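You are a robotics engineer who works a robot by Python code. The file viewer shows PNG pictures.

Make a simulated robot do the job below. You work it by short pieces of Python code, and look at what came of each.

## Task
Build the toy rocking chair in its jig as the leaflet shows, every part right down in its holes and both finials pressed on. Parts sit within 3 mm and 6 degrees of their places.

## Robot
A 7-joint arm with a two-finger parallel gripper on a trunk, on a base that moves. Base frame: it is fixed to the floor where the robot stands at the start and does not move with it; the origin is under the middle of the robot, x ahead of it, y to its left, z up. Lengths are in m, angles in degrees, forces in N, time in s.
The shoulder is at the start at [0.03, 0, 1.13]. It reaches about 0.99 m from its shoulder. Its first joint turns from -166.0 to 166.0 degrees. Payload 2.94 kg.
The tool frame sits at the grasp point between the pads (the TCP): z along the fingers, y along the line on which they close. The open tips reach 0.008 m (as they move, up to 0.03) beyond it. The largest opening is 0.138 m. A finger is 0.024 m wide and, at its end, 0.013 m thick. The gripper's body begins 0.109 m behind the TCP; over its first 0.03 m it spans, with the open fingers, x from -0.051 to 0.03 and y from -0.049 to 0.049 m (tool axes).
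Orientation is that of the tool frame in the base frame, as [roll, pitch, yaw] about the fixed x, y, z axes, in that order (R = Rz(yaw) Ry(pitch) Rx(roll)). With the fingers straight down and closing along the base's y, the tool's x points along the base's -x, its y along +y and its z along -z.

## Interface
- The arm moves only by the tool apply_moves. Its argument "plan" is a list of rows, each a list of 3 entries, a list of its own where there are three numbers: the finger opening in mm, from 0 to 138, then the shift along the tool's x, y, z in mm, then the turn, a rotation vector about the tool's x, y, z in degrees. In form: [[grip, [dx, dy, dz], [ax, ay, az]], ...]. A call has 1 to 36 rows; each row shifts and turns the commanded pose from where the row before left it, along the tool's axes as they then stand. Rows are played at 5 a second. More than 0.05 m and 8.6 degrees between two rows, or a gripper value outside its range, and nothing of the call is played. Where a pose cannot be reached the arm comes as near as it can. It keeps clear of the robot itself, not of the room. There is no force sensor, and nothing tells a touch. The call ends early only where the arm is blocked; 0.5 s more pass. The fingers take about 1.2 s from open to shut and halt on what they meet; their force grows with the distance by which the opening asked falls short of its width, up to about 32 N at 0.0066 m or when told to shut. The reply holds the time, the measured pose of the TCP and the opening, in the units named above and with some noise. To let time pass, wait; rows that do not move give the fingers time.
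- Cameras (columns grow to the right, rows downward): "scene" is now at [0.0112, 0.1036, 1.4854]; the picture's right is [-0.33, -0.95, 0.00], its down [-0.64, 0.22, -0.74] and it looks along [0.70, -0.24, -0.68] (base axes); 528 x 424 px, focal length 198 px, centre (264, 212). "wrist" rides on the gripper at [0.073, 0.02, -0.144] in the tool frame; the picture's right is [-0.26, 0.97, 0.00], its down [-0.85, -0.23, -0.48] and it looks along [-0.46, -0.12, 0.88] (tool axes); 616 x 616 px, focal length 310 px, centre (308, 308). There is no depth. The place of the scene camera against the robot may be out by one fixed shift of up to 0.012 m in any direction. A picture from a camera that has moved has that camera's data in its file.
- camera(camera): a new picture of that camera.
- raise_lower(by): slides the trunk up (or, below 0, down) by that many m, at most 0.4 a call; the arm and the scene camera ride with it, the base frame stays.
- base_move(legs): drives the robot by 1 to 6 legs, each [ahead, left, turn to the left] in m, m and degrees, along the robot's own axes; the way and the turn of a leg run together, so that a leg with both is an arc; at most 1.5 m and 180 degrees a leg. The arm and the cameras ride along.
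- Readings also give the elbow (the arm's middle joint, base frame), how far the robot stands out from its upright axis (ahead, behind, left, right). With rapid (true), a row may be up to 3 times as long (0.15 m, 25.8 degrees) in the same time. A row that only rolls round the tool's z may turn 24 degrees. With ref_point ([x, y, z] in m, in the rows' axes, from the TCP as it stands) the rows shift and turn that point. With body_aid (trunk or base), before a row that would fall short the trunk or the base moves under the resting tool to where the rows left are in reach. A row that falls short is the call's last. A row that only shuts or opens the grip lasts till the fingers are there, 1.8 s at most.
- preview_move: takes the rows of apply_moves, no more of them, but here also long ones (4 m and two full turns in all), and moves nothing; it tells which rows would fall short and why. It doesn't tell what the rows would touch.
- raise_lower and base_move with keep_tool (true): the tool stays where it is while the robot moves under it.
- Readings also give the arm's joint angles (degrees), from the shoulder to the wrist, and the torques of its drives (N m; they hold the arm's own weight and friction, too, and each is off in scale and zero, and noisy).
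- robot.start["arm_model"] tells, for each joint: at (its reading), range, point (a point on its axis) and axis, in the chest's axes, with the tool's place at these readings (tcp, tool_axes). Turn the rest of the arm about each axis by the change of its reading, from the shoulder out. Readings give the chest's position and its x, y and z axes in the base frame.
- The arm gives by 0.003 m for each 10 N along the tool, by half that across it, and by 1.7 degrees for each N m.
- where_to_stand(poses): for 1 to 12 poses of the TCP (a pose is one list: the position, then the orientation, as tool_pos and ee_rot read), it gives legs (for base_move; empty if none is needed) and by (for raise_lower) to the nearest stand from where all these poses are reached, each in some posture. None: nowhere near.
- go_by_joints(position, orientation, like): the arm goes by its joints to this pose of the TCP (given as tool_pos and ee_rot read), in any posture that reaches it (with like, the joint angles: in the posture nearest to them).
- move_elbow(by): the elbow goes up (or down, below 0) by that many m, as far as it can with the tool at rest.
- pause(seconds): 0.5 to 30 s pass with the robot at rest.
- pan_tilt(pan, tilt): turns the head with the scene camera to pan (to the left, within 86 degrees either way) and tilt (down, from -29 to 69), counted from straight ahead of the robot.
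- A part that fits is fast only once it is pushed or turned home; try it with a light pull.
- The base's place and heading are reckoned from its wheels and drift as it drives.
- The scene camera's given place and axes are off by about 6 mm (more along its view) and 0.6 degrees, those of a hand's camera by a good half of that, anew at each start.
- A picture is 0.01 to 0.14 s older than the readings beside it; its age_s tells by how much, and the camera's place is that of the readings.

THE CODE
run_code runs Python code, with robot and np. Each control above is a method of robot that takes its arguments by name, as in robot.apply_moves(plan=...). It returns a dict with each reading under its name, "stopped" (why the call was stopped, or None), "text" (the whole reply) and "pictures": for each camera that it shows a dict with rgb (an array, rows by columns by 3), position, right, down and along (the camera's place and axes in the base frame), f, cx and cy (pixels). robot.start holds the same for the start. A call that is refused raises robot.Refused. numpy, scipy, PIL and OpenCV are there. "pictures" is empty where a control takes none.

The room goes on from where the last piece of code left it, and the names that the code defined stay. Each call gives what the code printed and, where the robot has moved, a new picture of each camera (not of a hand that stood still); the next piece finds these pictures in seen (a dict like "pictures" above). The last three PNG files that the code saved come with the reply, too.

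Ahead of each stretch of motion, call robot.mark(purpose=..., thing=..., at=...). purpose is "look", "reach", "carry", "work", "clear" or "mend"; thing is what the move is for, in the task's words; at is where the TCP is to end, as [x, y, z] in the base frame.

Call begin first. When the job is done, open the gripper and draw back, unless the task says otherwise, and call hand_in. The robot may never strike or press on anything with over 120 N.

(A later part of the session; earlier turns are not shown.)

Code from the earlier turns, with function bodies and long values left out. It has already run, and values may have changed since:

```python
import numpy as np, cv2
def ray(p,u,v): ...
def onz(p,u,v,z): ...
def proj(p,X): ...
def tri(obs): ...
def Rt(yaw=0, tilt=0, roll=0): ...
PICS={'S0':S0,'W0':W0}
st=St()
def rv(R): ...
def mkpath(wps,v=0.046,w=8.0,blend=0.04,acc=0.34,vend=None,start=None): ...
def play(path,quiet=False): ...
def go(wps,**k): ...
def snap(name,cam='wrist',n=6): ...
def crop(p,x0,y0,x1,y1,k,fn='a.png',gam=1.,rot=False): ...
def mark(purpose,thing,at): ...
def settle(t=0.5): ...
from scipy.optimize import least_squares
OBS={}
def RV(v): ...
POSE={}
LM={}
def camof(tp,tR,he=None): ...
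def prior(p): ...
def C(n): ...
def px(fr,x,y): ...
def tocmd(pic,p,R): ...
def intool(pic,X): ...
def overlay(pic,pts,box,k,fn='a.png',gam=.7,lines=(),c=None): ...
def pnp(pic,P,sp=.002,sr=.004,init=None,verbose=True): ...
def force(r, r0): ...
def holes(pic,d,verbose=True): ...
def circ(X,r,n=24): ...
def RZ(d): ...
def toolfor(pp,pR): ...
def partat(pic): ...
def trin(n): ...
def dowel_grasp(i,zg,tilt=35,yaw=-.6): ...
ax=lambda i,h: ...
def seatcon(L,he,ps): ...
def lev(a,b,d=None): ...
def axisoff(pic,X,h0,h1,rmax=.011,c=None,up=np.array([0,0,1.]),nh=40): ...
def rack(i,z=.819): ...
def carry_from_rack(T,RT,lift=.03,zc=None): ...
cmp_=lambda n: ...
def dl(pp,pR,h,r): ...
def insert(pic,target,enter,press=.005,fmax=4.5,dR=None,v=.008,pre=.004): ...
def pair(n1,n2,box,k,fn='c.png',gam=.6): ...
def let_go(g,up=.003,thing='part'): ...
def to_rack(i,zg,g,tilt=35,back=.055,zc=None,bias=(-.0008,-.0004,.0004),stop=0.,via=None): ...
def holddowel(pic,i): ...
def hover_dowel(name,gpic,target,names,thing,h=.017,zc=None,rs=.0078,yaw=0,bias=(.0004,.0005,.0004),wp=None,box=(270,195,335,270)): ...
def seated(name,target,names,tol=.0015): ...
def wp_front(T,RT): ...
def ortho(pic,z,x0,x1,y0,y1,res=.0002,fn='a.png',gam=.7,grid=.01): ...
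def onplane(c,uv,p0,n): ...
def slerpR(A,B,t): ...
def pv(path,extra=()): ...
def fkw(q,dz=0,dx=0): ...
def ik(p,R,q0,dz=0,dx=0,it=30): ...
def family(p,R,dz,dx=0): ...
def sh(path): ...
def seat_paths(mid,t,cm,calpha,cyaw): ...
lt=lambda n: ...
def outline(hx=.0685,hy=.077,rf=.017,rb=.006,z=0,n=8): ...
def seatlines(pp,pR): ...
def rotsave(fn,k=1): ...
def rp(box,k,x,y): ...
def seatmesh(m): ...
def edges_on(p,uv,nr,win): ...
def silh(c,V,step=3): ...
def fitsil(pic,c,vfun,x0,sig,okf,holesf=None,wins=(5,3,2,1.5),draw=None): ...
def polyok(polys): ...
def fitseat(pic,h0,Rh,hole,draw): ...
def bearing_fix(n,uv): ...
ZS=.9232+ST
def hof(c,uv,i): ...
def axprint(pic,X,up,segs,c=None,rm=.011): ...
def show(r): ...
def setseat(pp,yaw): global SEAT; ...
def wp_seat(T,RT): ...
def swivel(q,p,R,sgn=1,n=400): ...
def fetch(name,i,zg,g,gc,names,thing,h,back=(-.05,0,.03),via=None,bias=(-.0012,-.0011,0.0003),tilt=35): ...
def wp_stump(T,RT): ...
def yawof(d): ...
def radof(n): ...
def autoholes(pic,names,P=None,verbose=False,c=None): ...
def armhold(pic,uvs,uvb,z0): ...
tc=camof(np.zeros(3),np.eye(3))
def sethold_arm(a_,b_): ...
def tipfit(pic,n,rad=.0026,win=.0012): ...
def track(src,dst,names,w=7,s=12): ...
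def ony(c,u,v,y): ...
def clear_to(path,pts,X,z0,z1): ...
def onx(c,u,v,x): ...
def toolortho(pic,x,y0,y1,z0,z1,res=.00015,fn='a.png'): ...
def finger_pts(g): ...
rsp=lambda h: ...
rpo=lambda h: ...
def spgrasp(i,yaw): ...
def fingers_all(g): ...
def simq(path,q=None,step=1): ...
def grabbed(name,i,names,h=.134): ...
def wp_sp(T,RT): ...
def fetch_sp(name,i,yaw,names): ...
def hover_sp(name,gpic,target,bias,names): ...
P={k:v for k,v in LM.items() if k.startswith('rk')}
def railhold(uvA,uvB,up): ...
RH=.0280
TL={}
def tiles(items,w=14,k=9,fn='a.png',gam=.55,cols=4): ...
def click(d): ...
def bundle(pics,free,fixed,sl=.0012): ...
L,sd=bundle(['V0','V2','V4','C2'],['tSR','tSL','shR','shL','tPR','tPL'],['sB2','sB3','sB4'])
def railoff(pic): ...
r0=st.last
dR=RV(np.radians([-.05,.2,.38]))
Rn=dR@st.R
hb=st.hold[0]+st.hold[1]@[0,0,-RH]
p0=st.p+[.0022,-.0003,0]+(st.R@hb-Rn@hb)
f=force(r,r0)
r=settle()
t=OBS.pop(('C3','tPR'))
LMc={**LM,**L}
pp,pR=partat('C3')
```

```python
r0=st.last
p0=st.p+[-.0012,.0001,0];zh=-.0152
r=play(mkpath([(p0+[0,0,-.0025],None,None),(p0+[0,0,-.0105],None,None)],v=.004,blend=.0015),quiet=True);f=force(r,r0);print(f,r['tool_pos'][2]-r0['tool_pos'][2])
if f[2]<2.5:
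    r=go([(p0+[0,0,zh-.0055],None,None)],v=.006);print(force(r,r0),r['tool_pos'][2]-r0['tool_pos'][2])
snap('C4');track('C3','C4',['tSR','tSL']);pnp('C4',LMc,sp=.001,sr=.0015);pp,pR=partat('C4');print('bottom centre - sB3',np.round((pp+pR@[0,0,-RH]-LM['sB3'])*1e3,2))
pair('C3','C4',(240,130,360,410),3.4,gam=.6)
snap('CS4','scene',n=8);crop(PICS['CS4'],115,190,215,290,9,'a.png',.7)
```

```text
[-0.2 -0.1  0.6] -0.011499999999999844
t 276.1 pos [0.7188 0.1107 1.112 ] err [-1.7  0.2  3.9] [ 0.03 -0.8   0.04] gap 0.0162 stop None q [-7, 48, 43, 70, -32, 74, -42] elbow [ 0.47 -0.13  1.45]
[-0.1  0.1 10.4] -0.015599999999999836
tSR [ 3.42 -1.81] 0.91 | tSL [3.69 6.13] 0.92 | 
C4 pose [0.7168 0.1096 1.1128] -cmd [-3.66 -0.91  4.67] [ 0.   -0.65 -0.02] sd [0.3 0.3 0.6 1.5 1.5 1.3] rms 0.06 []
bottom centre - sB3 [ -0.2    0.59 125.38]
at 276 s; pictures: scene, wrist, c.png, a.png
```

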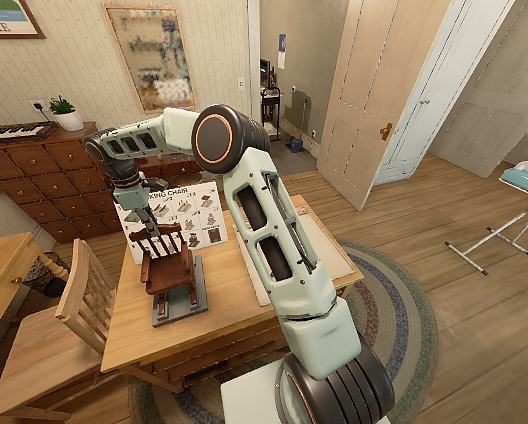

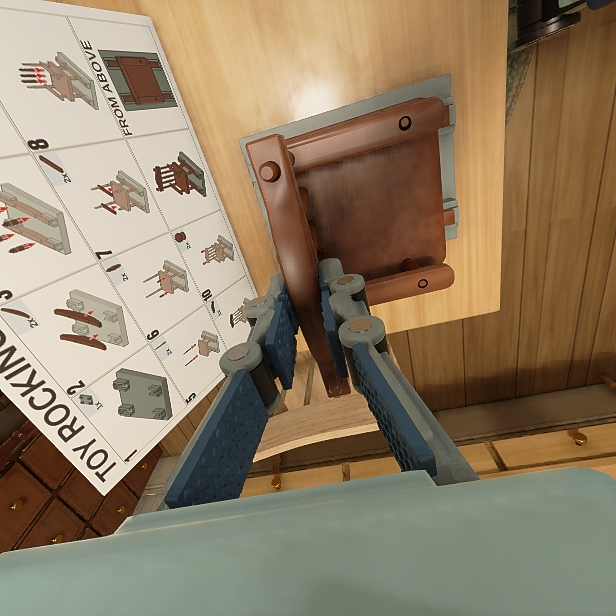

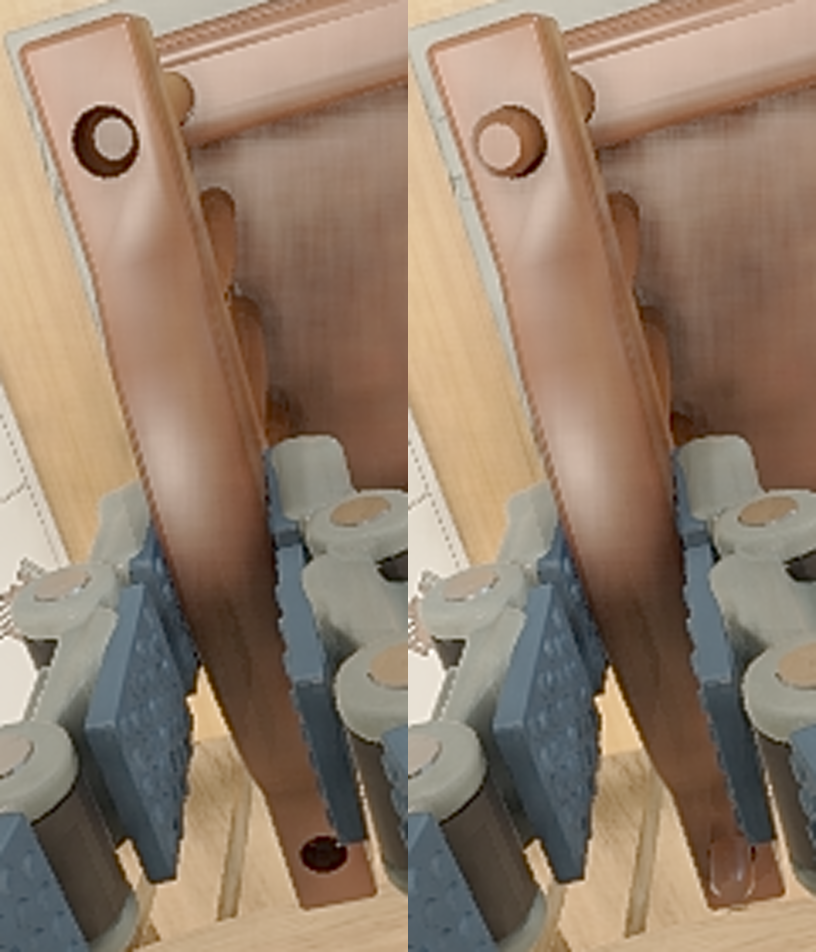

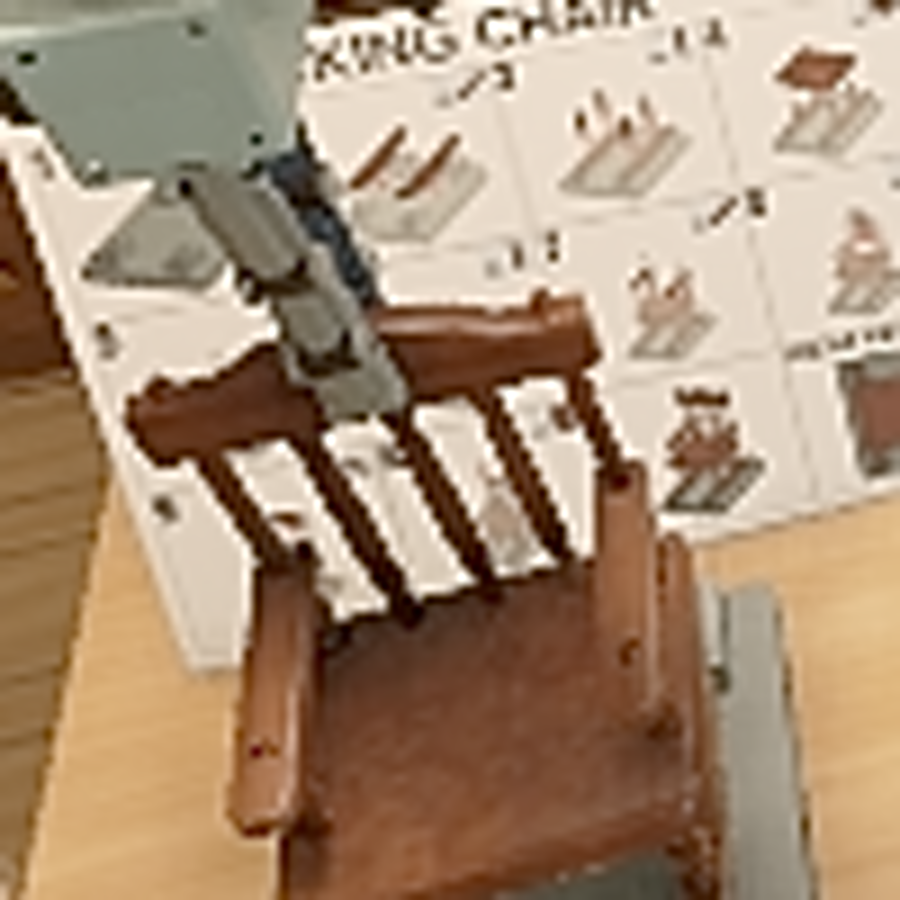

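```python
LM['f1']=np.array([.5187,-.383,.818]);LM['f2']=np.array([.586,-.263,.818])
for n in('f1','f2'):
    best=[]
    for k,p in PICS.items():
        if p['rgb'].shape[0]!=616 or k=='Q0': continue
        try: c=C(k)
        except Exception: continue
        d=(LM[n]-c['position'])@c['along']
        if d<.05: continue
        uv=proj(c,LM[n])
        if uv.min()>5 and uv[0]<611 and uv[1]<470: best.append((round(float(d),3),k,np.round(uv).astype(int).tolist(),round(float(np.degrees(np.arcsin((c['position']-LM[n])[2]/np.linalg.norm(c['position']-LM[n])))))))
    print(n,sorted(best)[:30])
```

```text
f1 [(0.134, 'G1', [483, 48], 64), (0.206, 'R1', [422, 81], 72), (0.412, 'W1', [382, 225], 72), (0.508, 'W0', [289, 348], 54), (0.719, 'B6', [300, 404], 23), (0.728, 'B5', [300, 398], 24), (0.776, 'B4', [298, 371], 28), (0.801, 'B3', [296, 355], 31)]
f2 [(0.072, 'Q1', [74, 423], 56), (0.197, 'G1', [373, 316], 58), (0.269, 'R1', [357, 269], 67), (0.333, 'A9', [11, 212], 46), (0.348, 'A8', [25, 210], 47), (0.406, 'A7', [66, 201], 52), (0.407, 'A4', [66, 199], 52), (0.407, 'A5', [65, 199], 52), (0.411, 'A6', [69, 200], 52), (0.417, 'A3', [71, 198], 53), (0.426, 'W1', [477, 248], 58), (0.45, 'A2', [91, 196], 55), (0.522, 'W0', [368, 364], 50), (0.618, 'B6', [316, 376], 27), (0.628, 'B5', [316, 369], 28), (0.675, 'B4', [312, 340], 34), (0.701, 'B3', [309, 323], 37)]
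at 276 s; pictures: none, as the robot has not moved
```

```python
tiles([('G1','f1',None),('R1','f1',None),('G1','f2',None),('R1','f2',None),('C0','f2',(590,80)),('A9','f2',None)],w=34,k=5,cols=3,fn='a.png')
tiles([('A8','f2',None),('A4','f2',None),('B4','f2',None),('B4','f1',None),('B3','f1',None),('W1','f1',None)],w=17,k=10,cols=3,fn='b.png')
print([ (k,k in POSE) for k in('G1','R1','W1')])
```

```text
[('G1', True), ('R1', True), ('W1', True)]
at 276 s; pictures: a.png, b.png
```

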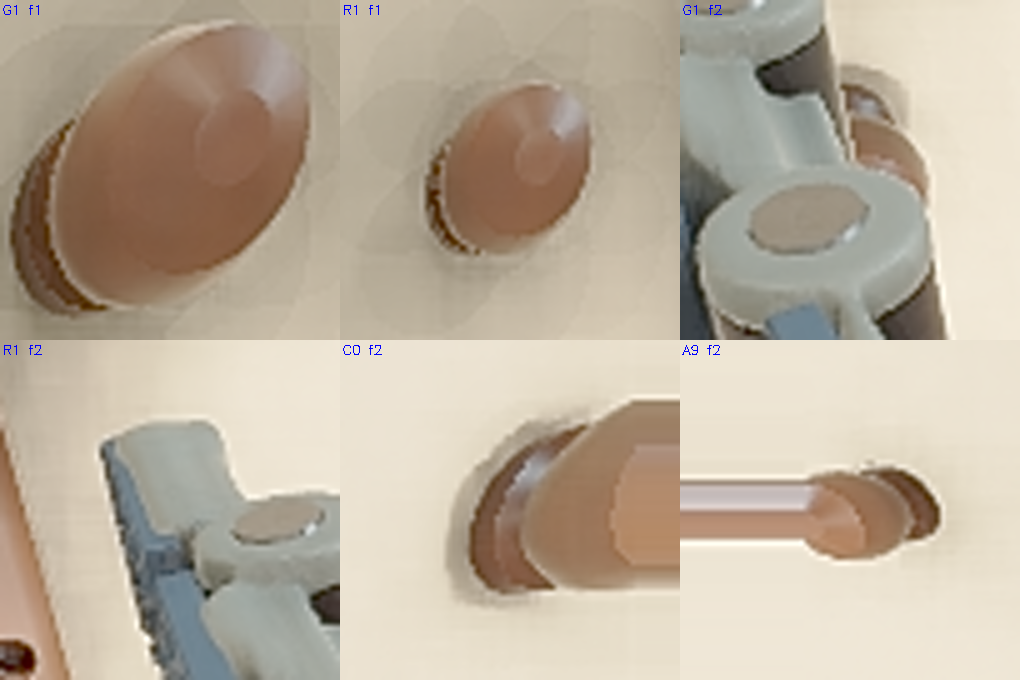

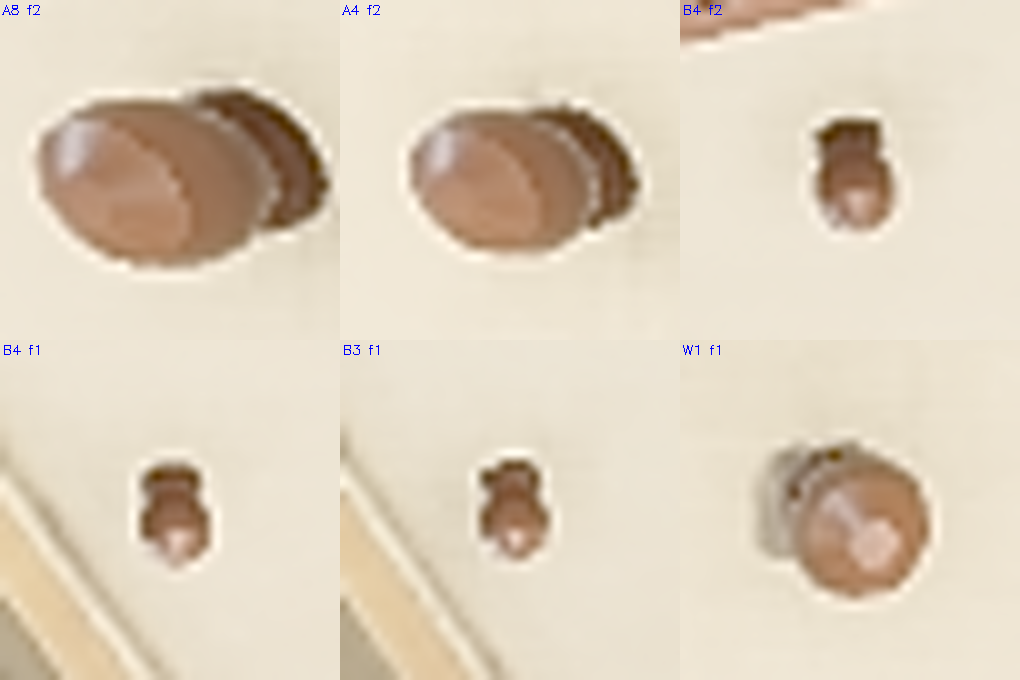

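```python
tiles([('G1','f1',None),('R1','f1',None),('G1','f2',None),('R1','f2',None),('C0','f2',(590,80)),('A9','f2',None)],w=34,k=5,cols=3,fn='a.png')
click({('G1','f1'):(233,134),('R1','f1'):(539,156)})
tiles([('A8','f2',None),('A4','f2',None),('B4','f2',None),('B4','f1',None),('B3','f1',None),('W1','f1',None)],w=17,k=10,cols=3,fn='a.png')
click({('W1','f1'):(873,545),('B4','f1'):(177,551),('A8','f2'):(85,178),('A4','f2'):(452,175),('B4','f2'):(857,213)})
for n in('f1','f2'):
    o=[(C(p),*OBS.pop((p,m))) for (p,m) in list(OBS) if m==n];print(n,tri(o));LM[n+'t']=tri(o)[0]
```

```text
f1 (array([ 0.5194, -0.383 ,  0.8287]), [array([-1.2,  0.6]), array([-0.9,  1. ]), array([-0.2, -0.5]), array([-0.1,  0.3])])
f2 (array([ 0.5846, -0.2653,  0.8257]), [array([0.6, 0.2]), array([-0.2,  0.7]), array([-0.5,  0. ])])
at 276 s; pictures: a.png
```

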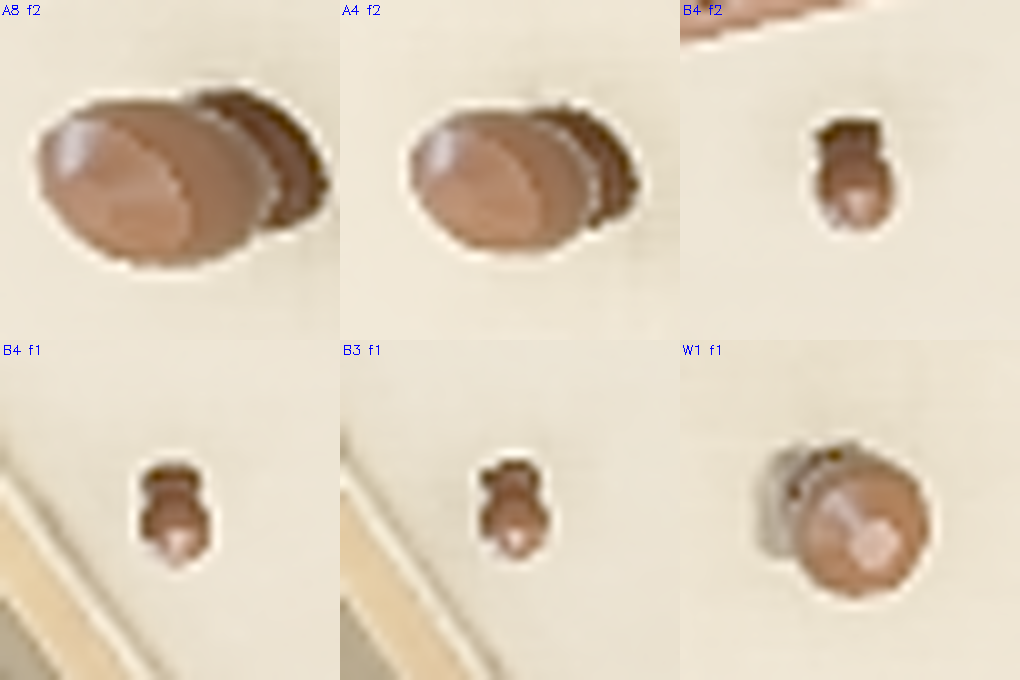

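```python
f2=onz(C('A8'),*px(TL[('A8','f2')],85,178),.8287);f2=(f2+onz(C('B4'),*px(TL[('B4','f2')],857,213),.8287))/2;print(f2)
RG=Rt(35,0);TG=np.array([f2[0],f2[1],.840]);pre=TG+[.001,.001,.036]
p=st.p+[0,0,.005];R_=st.R
wps=[(p+[0,0,.05],None,36,.022),((.66,-.06,1.14),slerpR(R_,RG,.35),40),((.59,-.245,.96),RG,42),(pre+[0,0,.02],RG,42),(pre,RG,42,.025)];bl=[.015,.07,.05,.01]
path=mkpath(wps,blend=bl,start=(p,R_,36));t=pv([(p,R_,36)]+path);print(t);simq(path,step=3)
fine=mkpath(wps,v=.005,w=1,blend=bl,start=(p,R_,36))
def clear_rail(fine,extra=None):
    m=9
    for a,A,g in fine:
        W=(fingers_all(g/1e3) if extra is None else extra)@A.T+a
        top=ZS+.153+np.interp(np.abs(W[:,1]-.108),[0,.03,.052,.0521,.08],[.018,.015,.0,.012,.012])
        d=np.linalg.norm(np.c_[np.maximum(np.abs(W[:,0]-.7174)-.0076,0),np.maximum(np.abs(W[:,1]-.108)-.078,0),np.maximum(W[:,2]-top,0)],axis=1);m=min(m,d.min())
    return round(m*1e3,1)
print(clear_rail(fine))
if 'every' in t[1] and clear_rail(fine)>7:
    let_go(36,.005,'crest rail');mark('reach','finial',TG);play(path);settle();snap('F0')
    tiles([('F0','f2',None)],w=40,k=11,cols=1)
```

```text
[ 0.5855 -0.262   0.8287]
(16, 'every row is in reach')
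[[-7, 48, 43, 67, -31, 77, -43], [3, 38, 44, 80, -27, 73, -40], [20, 27, 43, 102, -21, 59, -37], [27, 27, 34, 117, -23, 42, -28], [28, 37, 21, 122, -30, 26, -18], [25, 44, 16, 121, -34, 20, -16]]
7.3
t 280.2 pos [ 0.5849 -0.2636  0.874 ] err [-1.6 -2.6 -2. ] [-0.05 -0.28  0.4 ] gap 0.0408 stop None q [24, 44, 15, 121, -34, 19, -16] elbow [ 0.45 -0.29  1.47]
at 281 s; pictures: scene, wrist, a.png
```

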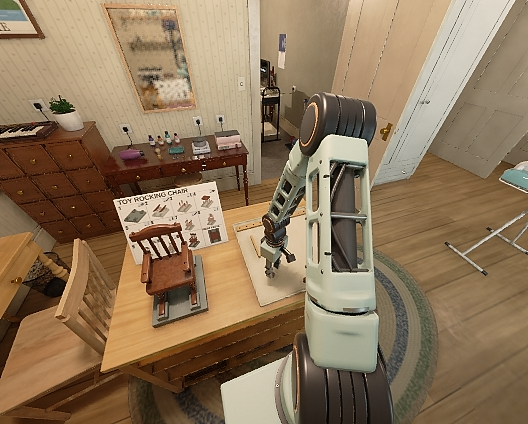

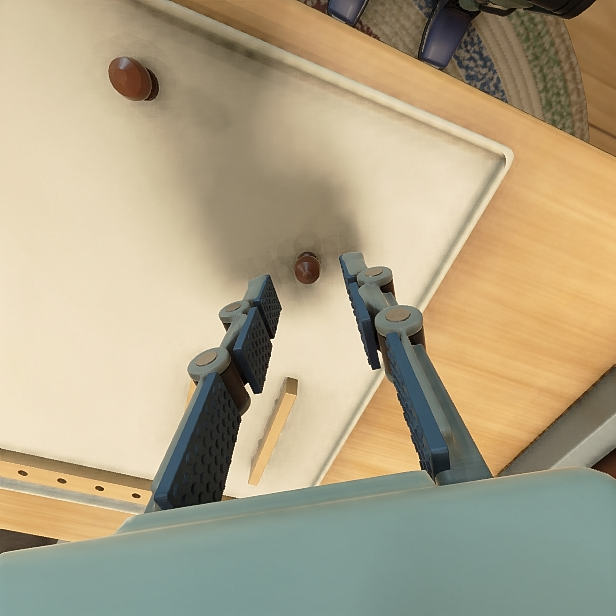

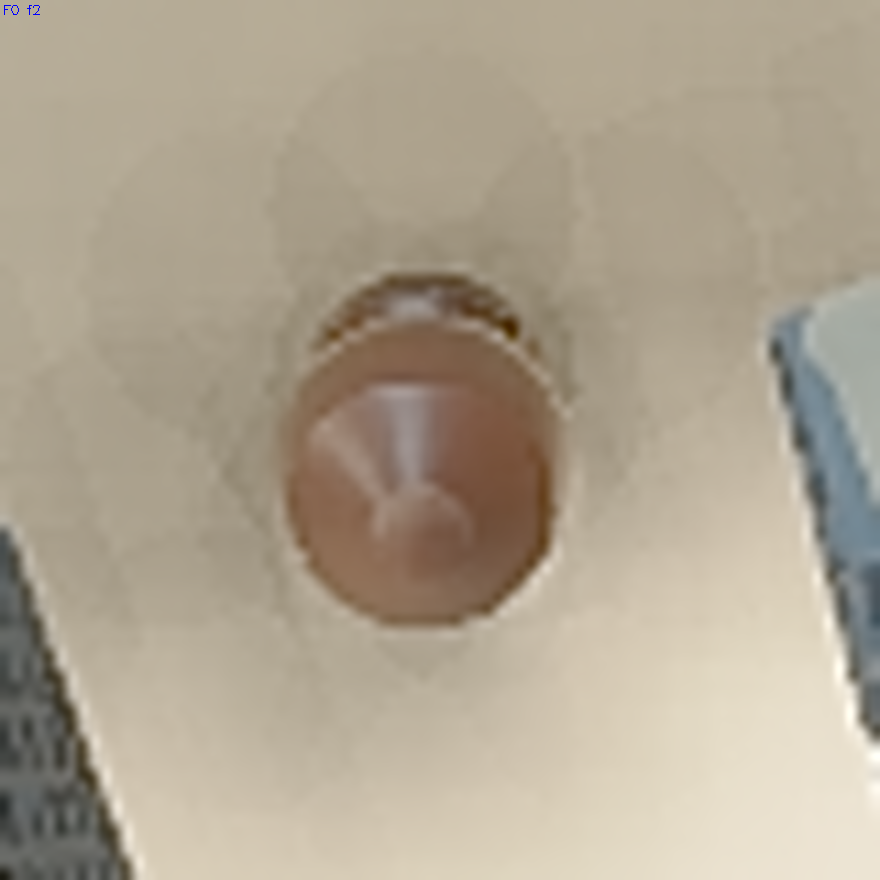

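```python
autoholes('F0',['rk0','rk1','rk2','rk3','rk4','rk5'],verbose=True);pnp('F0',P,sp=.001,sr=.002)
c=C('F0');ZF=.8068;FH=.022
f2=onz(c,*px(TL[('F0','f2')],422,531),ZF+FH);print(f2,intool('F0',f2))
def fin_lines(b,R=np.eye(3)): return [dl(b,R,h,r) for h,r in PROF]
PROF=[(0,.0075),(.003,.0075),(.012,.0089),(.019,.0072),(FH,.0028)]
b2=f2-[0,0,FH]
overlay('F0',[],(287,243,327,291),15,'a.png',.55,lines=fin_lines(b2))
tiles([('F0','f1',None)],w=34,k=11,cols=1,fn='b.png')
```

```text
rk0 [-1.6 -1. ] r 4.02 e 0.02 | rk1 [-1.8  0.5] r 4.36 e 0.02 | rk2 [-0.3 -0.1] r 4.52 e 0.06 | rk3 [ 0.9 -0.4] r 4.78 e 0.07 | rk4 [-1.2  0.1] r 4.05 e 0.1 | rk5 [-1.  0.] r 4.1 e 0.11 | F0 ['rk0', 'rk1', 'rk2', 'rk3', 'rk4', 'rk5']
F0 pose [ 0.5844 -0.2622  0.8751] -cmd [-2.09 -1.19 -0.89] [-0.07 -0.25  0.27] sd [1.1 0.7 0.7 1.9 1.8 1.9] rms 0.72 [('rk0', [0.5, 0.9]), ('rk2', [-0.7, -0.1]), ('rk3', [-1.9, 0.3])]
[ 0.5867 -0.263   0.8288] [-0.0012 -0.0018  0.0463]
at 281 s; pictures: a.png, b.png
```

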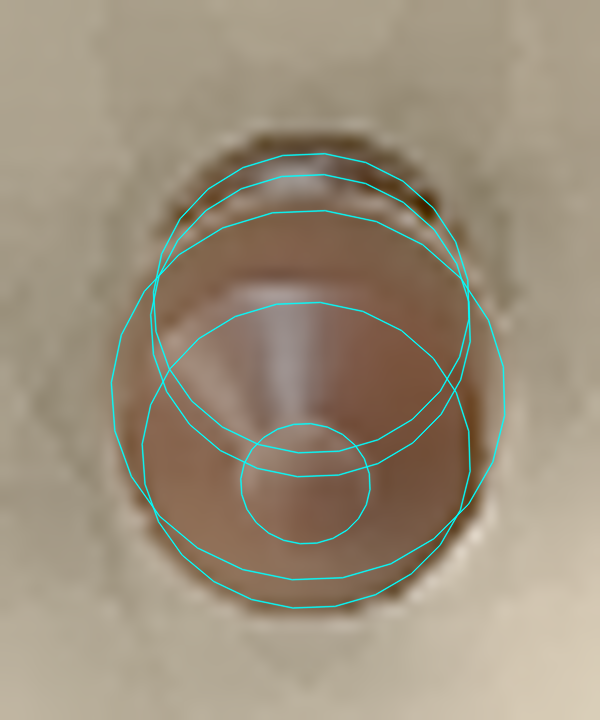

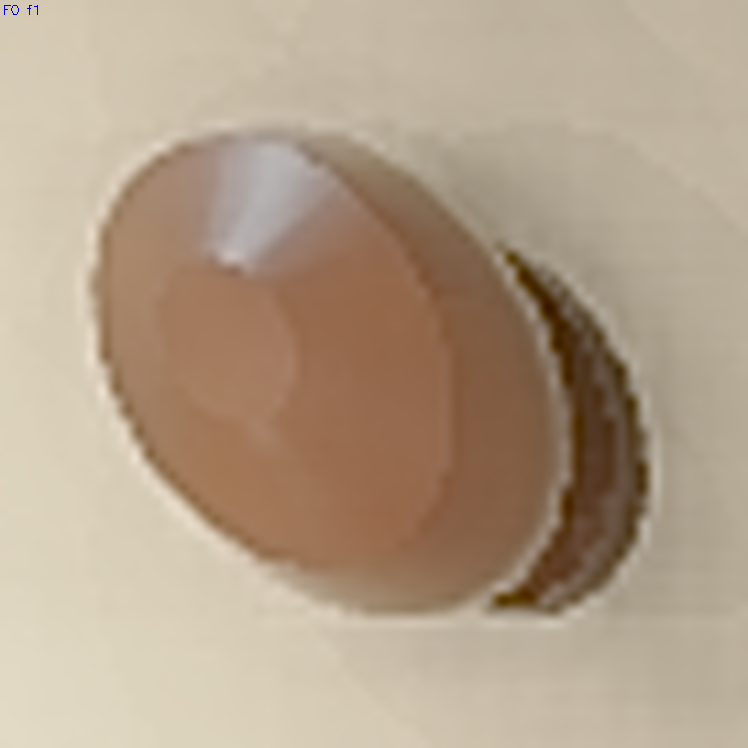

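```python
for n in('rk0','rk1','rk2','rk3'): OBS.pop(('F0',n),None)
pnp('F0',P,sp=.001,sr=.002);c=C('F0')
t1=TL[('F0','f1')];t2=(287,243,15)
D=[(0,t1,3,[(230,265),(298,355),(255,425),(170,380),(160,300)]),(0,t1,2,[(270,135),(370,215),(448,350),(450,440),(400,545),(330,568),(95,290),(130,170),(130,425)]),(0,t1,1,[(430,180),(520,300),(565,440),(540,545),(470,603),(400,612)]),(0,t1,0,[(560,290),(625,375),(648,480),(620,570),(560,610)]),
(1,t2,3,[(305,420),(370,483),(240,483)]),(1,t2,2,[(300,285),(200,305),(160,345),(305,615),(400,590),(200,585),(485,460),(125,450)]),(1,t2,1,[(305,195),(200,235),(420,235),(110,390),(503,390)]),(1,t2,0,[(305,132),(200,178),(410,172)])]
def res(x):
    o=[]
    for f,fr,ri,pts in D:
        h=0 if ri==0 else x[3+ri];r=x[7+ri]
        for X,Y in pts: w=onz(c,*px(fr,X,Y),ZF+h);o.append(np.hypot(*(w[:2]-x[2*f:2*f+2]))-r)
    return np.r_[np.array(o)/.0002,(x[7]-.0075)/.0007,(x[6]-.022)/.001]
so=least_squares(res,[.5194,-.383,.5867,-.263,.012,.019,.022,.0075,.0089,.0072,.0028],x_scale=1e-3,loss='soft_l1');x=so.x;print(np.round(x*1e3,2),np.round(np.sqrt(np.diag(np.linalg.inv(so.jac.T@so.jac)))*1e3,2),np.abs(so.fun).mean())
FH=x[6];PROF=[(0,x[7]),(x[4],x[8]),(x[5],x[9]),(FH,x[10])]
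b1=np.array([x[0],x[1],ZF]);b2=np.array([x[2],x[3],ZF]);print(intool('F0',b2)*1e3)
overlay('F0',[],(287,243,327,291),15,'a.png',.55,lines=fin_lines(b2))
```

```text
F0 pose [ 0.5853 -0.2623  0.8746] -cmd [-1.2  -1.34 -1.38] [-0.11 -0.23  0.27] sd [0.9 0.7 0.7 1.9 1.7 2. ] rms 0.12 []
[ 520.05 -382.99  586.51 -263.64   12.44   20.62   24.56    7.51    8.79    7.8     2.95] [0.08 0.37 0.3  0.12 0.87 0.74 0.74 0.27 0.11 0.07 0.09] 0.6423527094664208
[-0.1127 -1.5009 67.8302]
at 281 s; pictures: a.png
```

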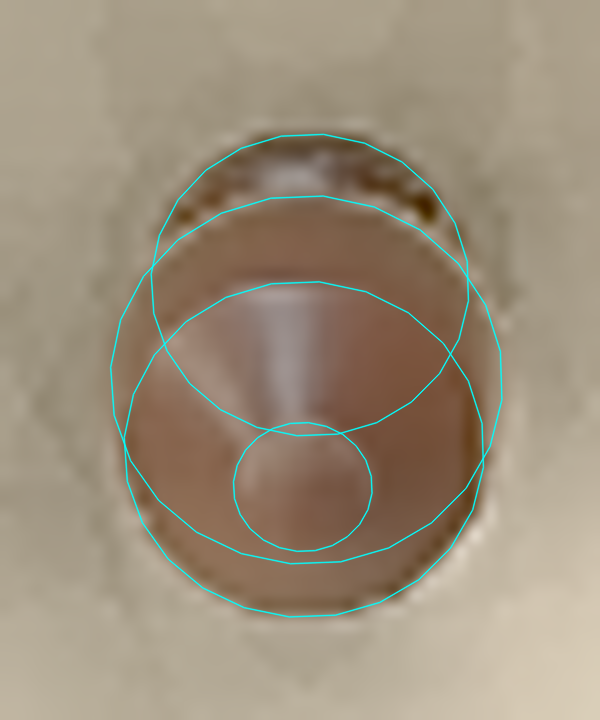

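```python
RG=Rt(35,0);TG=b2+[0,0,.0328]+RG[:,1]*.0002;Tc,Rc=tocmd('F0',TG,RG);r0=st.last
r=play(mkpath([(Tc,Rc,32)],v=.018)+[(Tc,Rc,5)]*2);print(force(r,r0))
snap('F1');crop(PICS['F1'],280,250,330,310,14,'a.png',.55)
```

```text
t 282.7 pos [ 0.5868 -0.2633  0.8391] err [-0.8 -1.2 -1.9] [-0.   -0.03  0.17] gap 0.0175 stop None q [21, 49, 12, 119, -35, 16, -15] elbow [ 0.47 -0.29  1.44]
[ 0.4  0.1 -0.7]
at 283 s; pictures: scene, wrist, a.png
```

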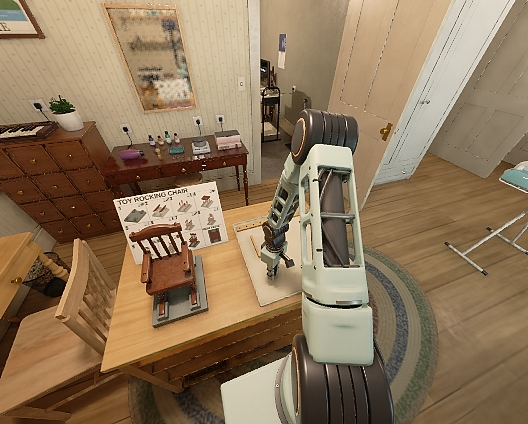

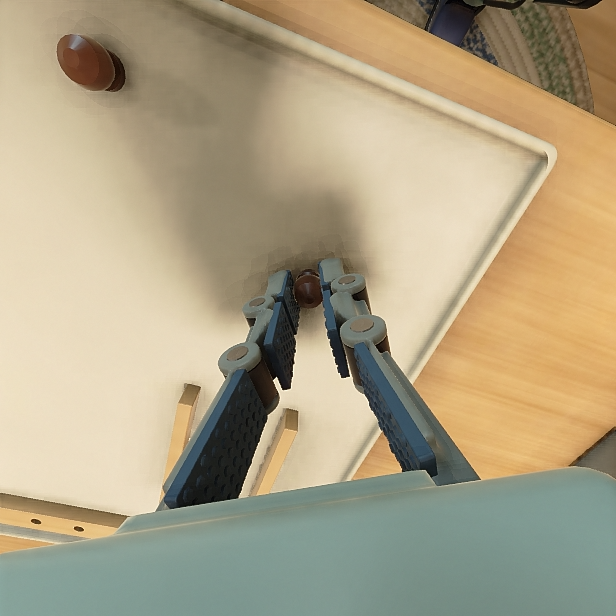

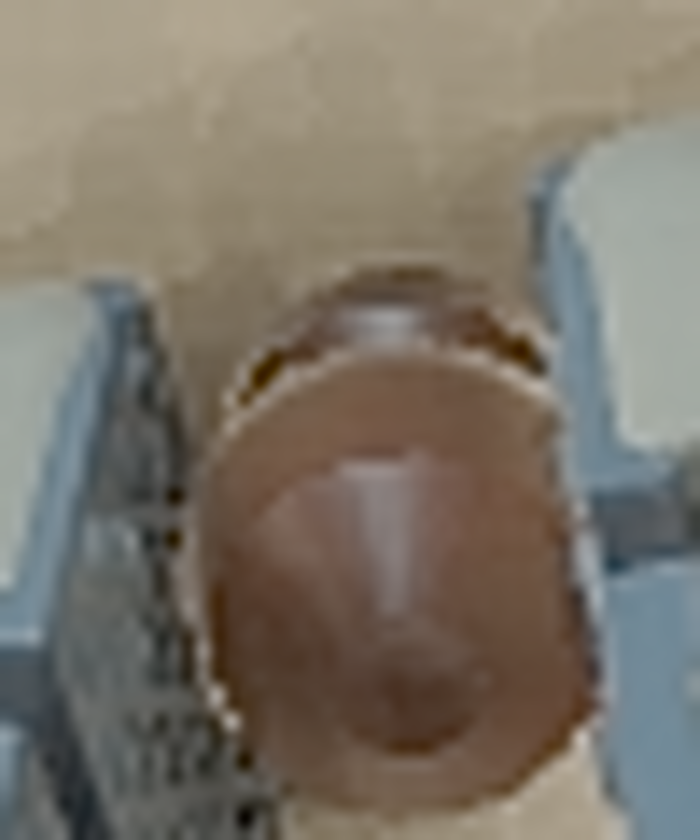

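```python
def finhold(pic,fr,D,z0,sz=.0005):
    def mk(x):
        u=np.array([x[3],x[4],-1.]);u/=np.linalg.norm(u);y=np.array([0,1.,0]);y=y-u*(y@u);y/=np.linalg.norm(y);return x[:3],np.c_[np.cross(y,u),y,u]
    def res(x):
        b,R=mk(x);o=[]
        for ri,pts in D:
            h,r=PROF[ri]
            for X,Y in pts:
                o_,d=ray(tc,*px(fr,X,Y));o_=R.T@(o_-b);d=R.T@d;w=o_+d*(h-o_[2])/d[2];o.append(np.hypot(*w[:2])-r)
        return np.r_[np.array(o)/.00015,(x[2]-z0)/sz,x[3:]/.02]
    so=least_squares(res,[0,0,z0,0,0],x_scale=1e-3,loss='soft_l1');print(np.round(so.x*1e3,2),np.abs(so.fun).mean().round(2));b,R=mk(so.x)
    overlay(pic,[],(fr[0],fr[1],fr[0]+50,fr[1]+60),fr[2],'a.png',.55,lines=fin_lines(b,R),c=tc);return b,R
DF=[(0,[(400,268),(310,298),(500,308),(245,380)]),(1,[(395,350),(290,378),(500,372),(215,455),(185,560)]),(2,[(390,457),(290,485),(490,480),(400,815),(300,790),(520,785),(590,715)]),(3,[(410,755),(345,725),(487,690)])]
b,R=finhold('F1',(280,250,14),DF,.0329)
st.hold=(b,R)
```

```text
[ 0.25 -0.3  32.64  5.17 10.02] 0.75
at 283 s; pictures: a.png
```

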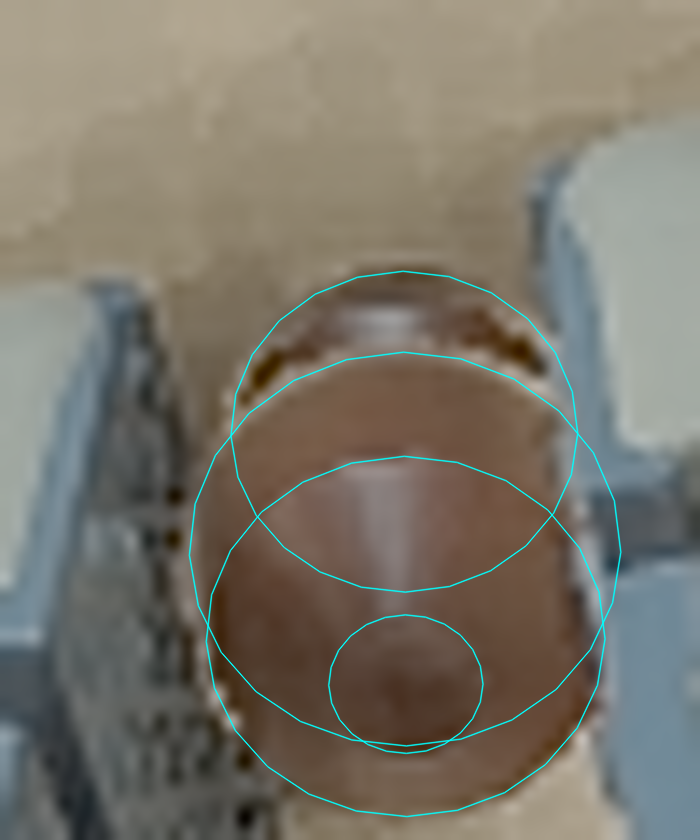

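```python
st.hold=(b,Rt(90,0).T)
def hover_fin(name,tip,bias,mid):
    assert name not in PICS
    T,RT=toolfor(tip+[0,0,.024],RZ(0));T=T+bias;p=st.p;R_=st.R
    wps=[(p+[0,0,.04],None,None,.022),(mid,slerpR(R_,RT,.4),None),((T[0]-.025,T[1]-.06,T[2]+.025),RT,None),((T[0],T[1],T[2]+.012),RT,None,.03),(T,RT,None,.018)];bl=[.015,.08,.04,.01]
    path=mkpath(wps,blend=bl);t=pv(path);print(t);simq(path,step=4)
    fine=mkpath(wps,v=.005,w=1,blend=bl);cl=clear_rail(fine,np.r_[fingers_all(.0175),circ(st.hold[0],.0075)]);print('clear',cl)
    if 'every' not in t[1] or cl<12: return False
    mark('carry','finial',T-[0,0,.034]);play(path);settle();snap(name);return True
if hover_fin('F2',L['tPL'],[.003,.0015,.0012],(.61,-.13,1.06)):
    overlay('F2',[L[k] for k in ['tPR','tSL','tSR','tPL']],(200,0,480,330),3,'a.png')
    pair('F1','F2',(280,240,330,310),9,gam=.55)
```

```text
(17, 'every row is in reach')
[[23, 46, 14, 120, -34, 18, -16], [26, 31, 30, 121, -27, 35, -24], [19, 26, 43, 107, -21, 55, -33], [-1, 38, 47, 76, -27, 77, -39], [-17, 52, 44, 50, -33, 87, -41]]
clear 14.5
t 286.6 pos [0.715  0.174  1.1662] err [-4.7  0.1 -1.6] [ 0.  -0.1  0.1] gap 0.0175 stop None q [-17, 51, 43, 53, -32, 86, -41] elbow [ 0.47 -0.08  1.43]
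at 287 s; pictures: scene, wrist, a.png, c.png
```

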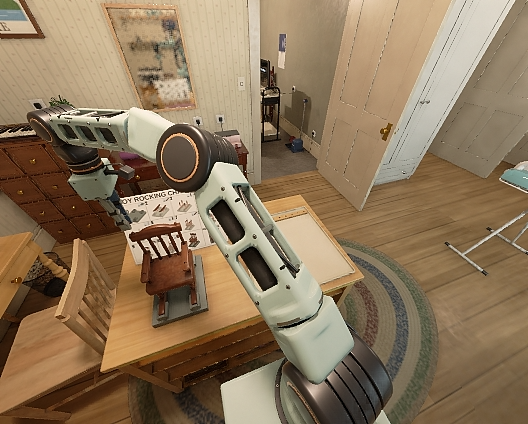

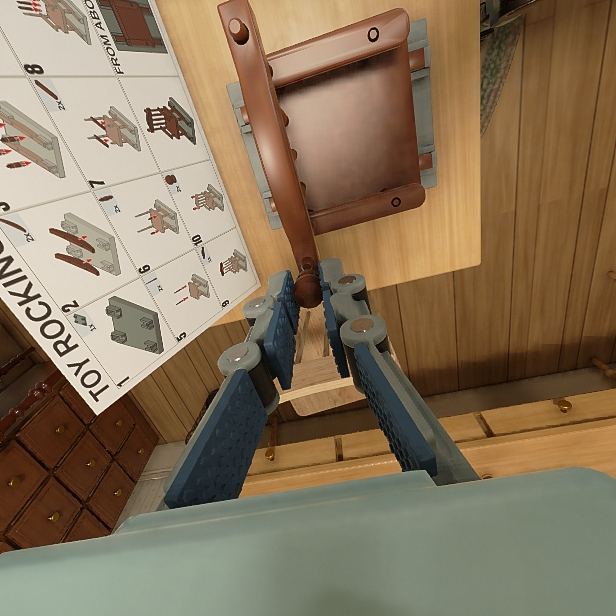

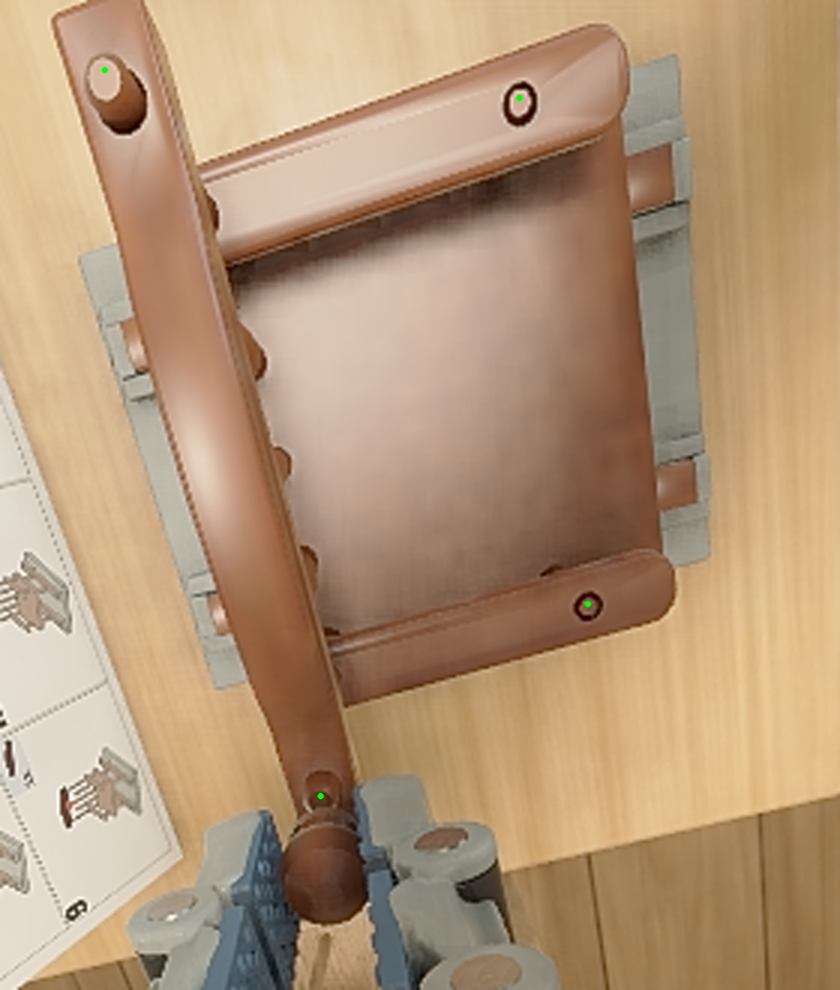

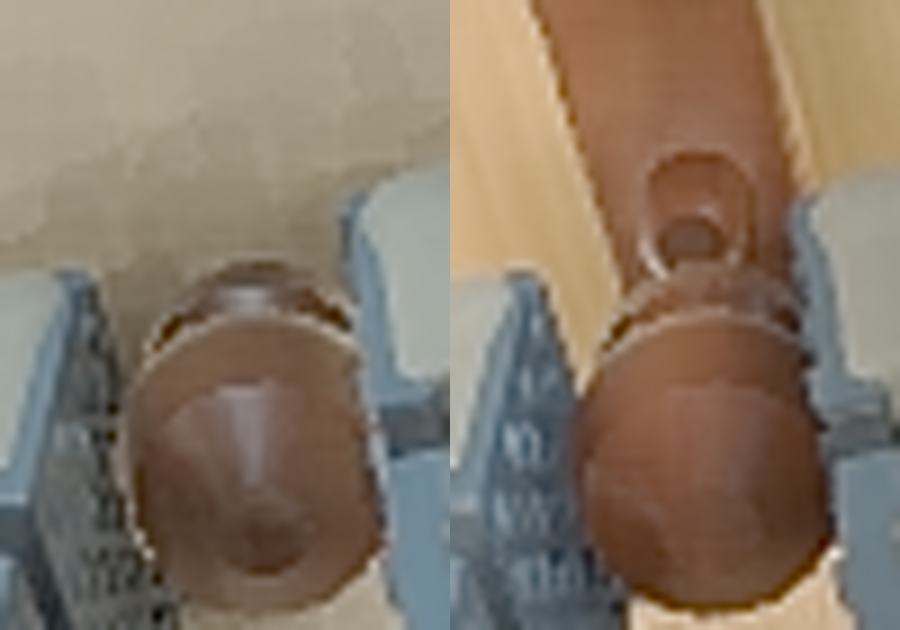

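```python
LM.update(L)
tiles([('F2','tPL',None),('F2','tPR',None),('F2','tSR',None),('F2','tSL',None)],w=13,k=18,cols=2,gam=.5)
```

```text
at 287 s; pictures: a.png
```

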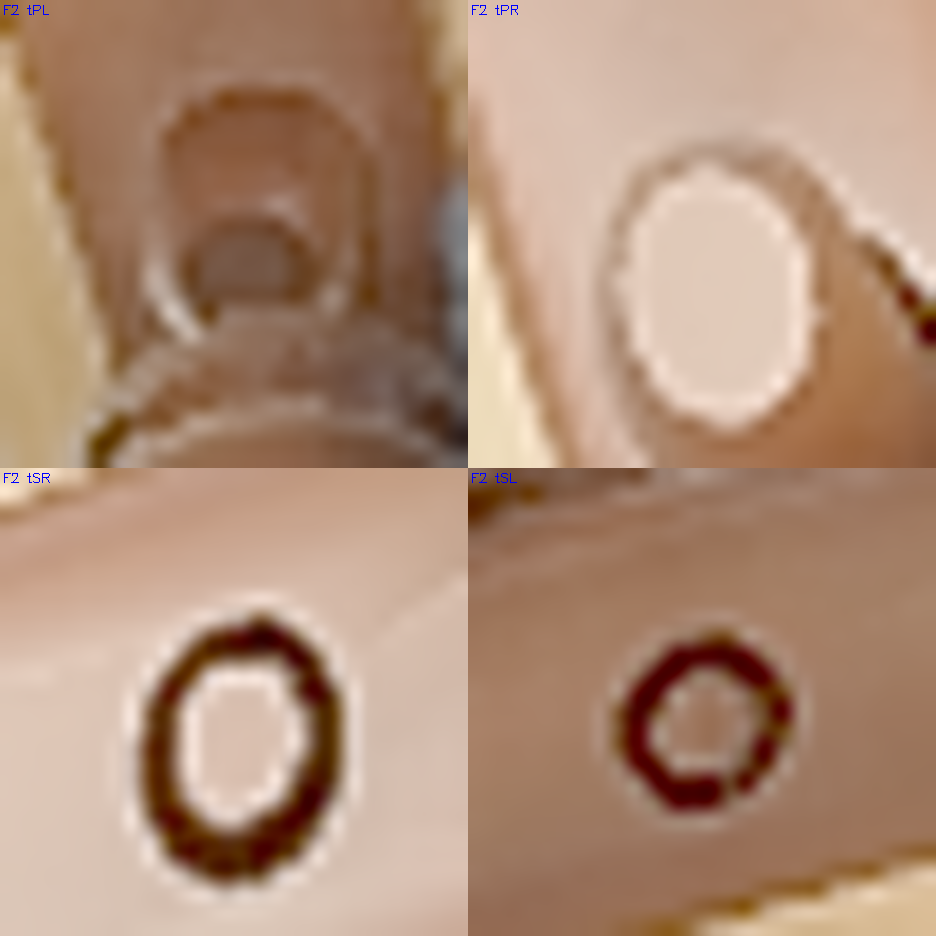

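```python
click({('F2','tPL'):(248,275),('F2','tPR'):(717,295),('F2','tSR'):(240,744),('F2','tSL'):(706,722)})
pnp('F2',LM,sp=.0012,sr=.0015)
pp,pR=partat('F2');tip=onz(C('F2'),*OBS[('F2','tPL')],LM['tPL'][2]);print('base - tip',np.round((pp-tip)*1e3,2),rv(pR),'tip-LM',np.round((tip-LM['tPL'])*1e3,2))
```

```text
F2 pose [0.7151 0.1727 1.1662] -cmd [-4.56 -1.18 -1.59] [ 0.02 -0.13  0.06] sd [0.2 0.2 0.4 1.3 1.5 1.1] rms 0.19 []
base - tip [-1.58  0.3  23.61] [ 0.0159 -0.1302  0.0588] tip-LM [0.09 0.03 0.  ]
at 287 s; pictures: none, as the robot has not moved
```

```python
r0=st.last;p0=st.p+[.0014,-.0003,0];zt=-.0236
r=play(mkpath([(p0+[0,0,-.008],None,None),(p0+[0,0,zt+.004],None,None),(p0+[0,0,zt-.0035],None,None,.004)],v=.01,blend=.002),quiet=True);f=force(r,r0);print(f,r['tool_pos'][2]-r0['tool_pos'][2])
snap('F3');track('F2','F3',['tSR','tSL']);pnp('F3',LM,sp=.001,sr=.0015);pp,pR=partat('F3');print('base - tip',np.round((pp-tip)*1e3,2))
pair('F2','F3',(280,240,330,310),9,gam=.55)
```

```text
[ 0.   0.1 -0.1] -0.027799999999999825
tSR [  9.44 -12.45] 0.79 | tSL [9.35 5.16] 0.92 | 
F3 pose [0.7173 0.1727 1.1396] -cmd [-3.86 -0.87 -1.08] [-0.04 -0.11  0.03] sd [0.3 0.3 0.6 1.5 1.5 1.3] rms 0.06 []
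base - tip [ 0.51  0.27 -2.98]
at 289 s; pictures: scene, wrist, c.png
```

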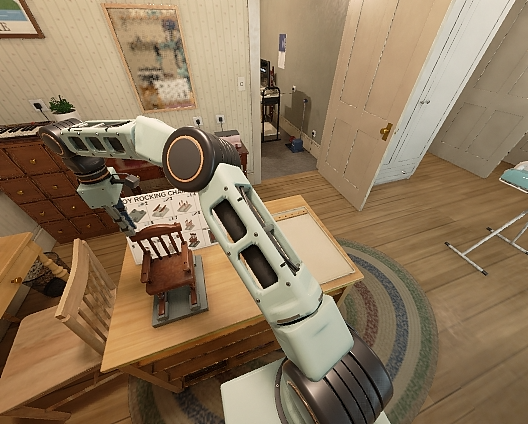

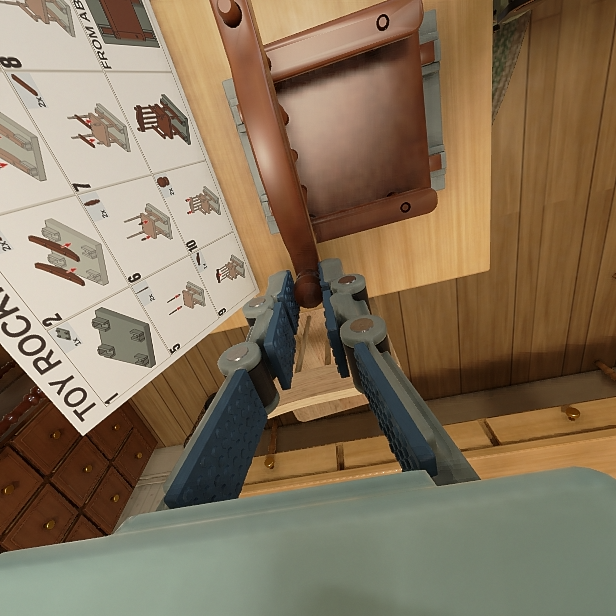

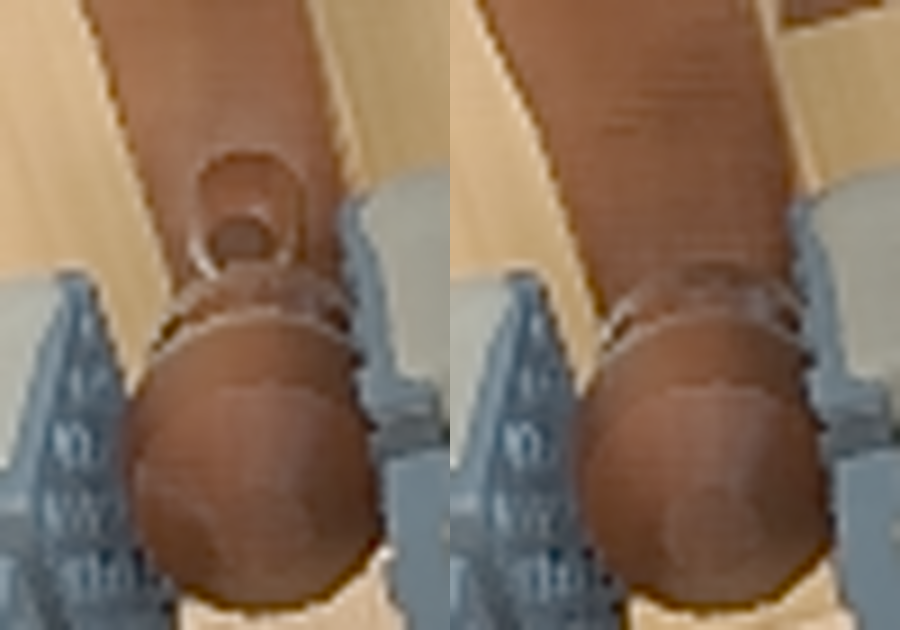

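```python
mark('work','finial',[pp[0],pp[1],1.133])
r1=st.last;p1=st.p+[-.0003,0,0]
for d in(.0055,.0115):
    r=play(mkpath([(p1-[0,0,d],None,None)],v=.005),quiet=True);f=force(r,r0);print(d,f,round((r['tool_pos'][2]-r1['tool_pos'][2])*1e3,1),r['finger_gap'])
snap('F4');track('F3','F4',['tSR','tSL']);pnp('F4',LM,sp=.001,sr=.0015);pp,pR=partat('F4');print('base - tip',np.round((pp-tip)*1e3,2))
pair('F3','F4',(280,240,330,310),9,gam=.55)
```

```text
0.0055 [ 0.2  0.2 -0.5] -5.2 0.0175
0.0115 [-0.1  0.2  7.3] -6.0 0.0175
tSR [ 1.8 -2.5] 0.96 | tSL [1.94 2.19] 0.94 | 
F4 pose [0.7168 0.1718 1.1328] -cmd [-4.   -1.79  3.59] [ 0.12 -0.17  0.02] sd [0.3 0.3 0.6 1.5 1.5 1.3] rms 0.04 []
base - tip [ 0.11 -0.55 -9.81]
at 290 s; pictures: scene, wrist, c.png
```

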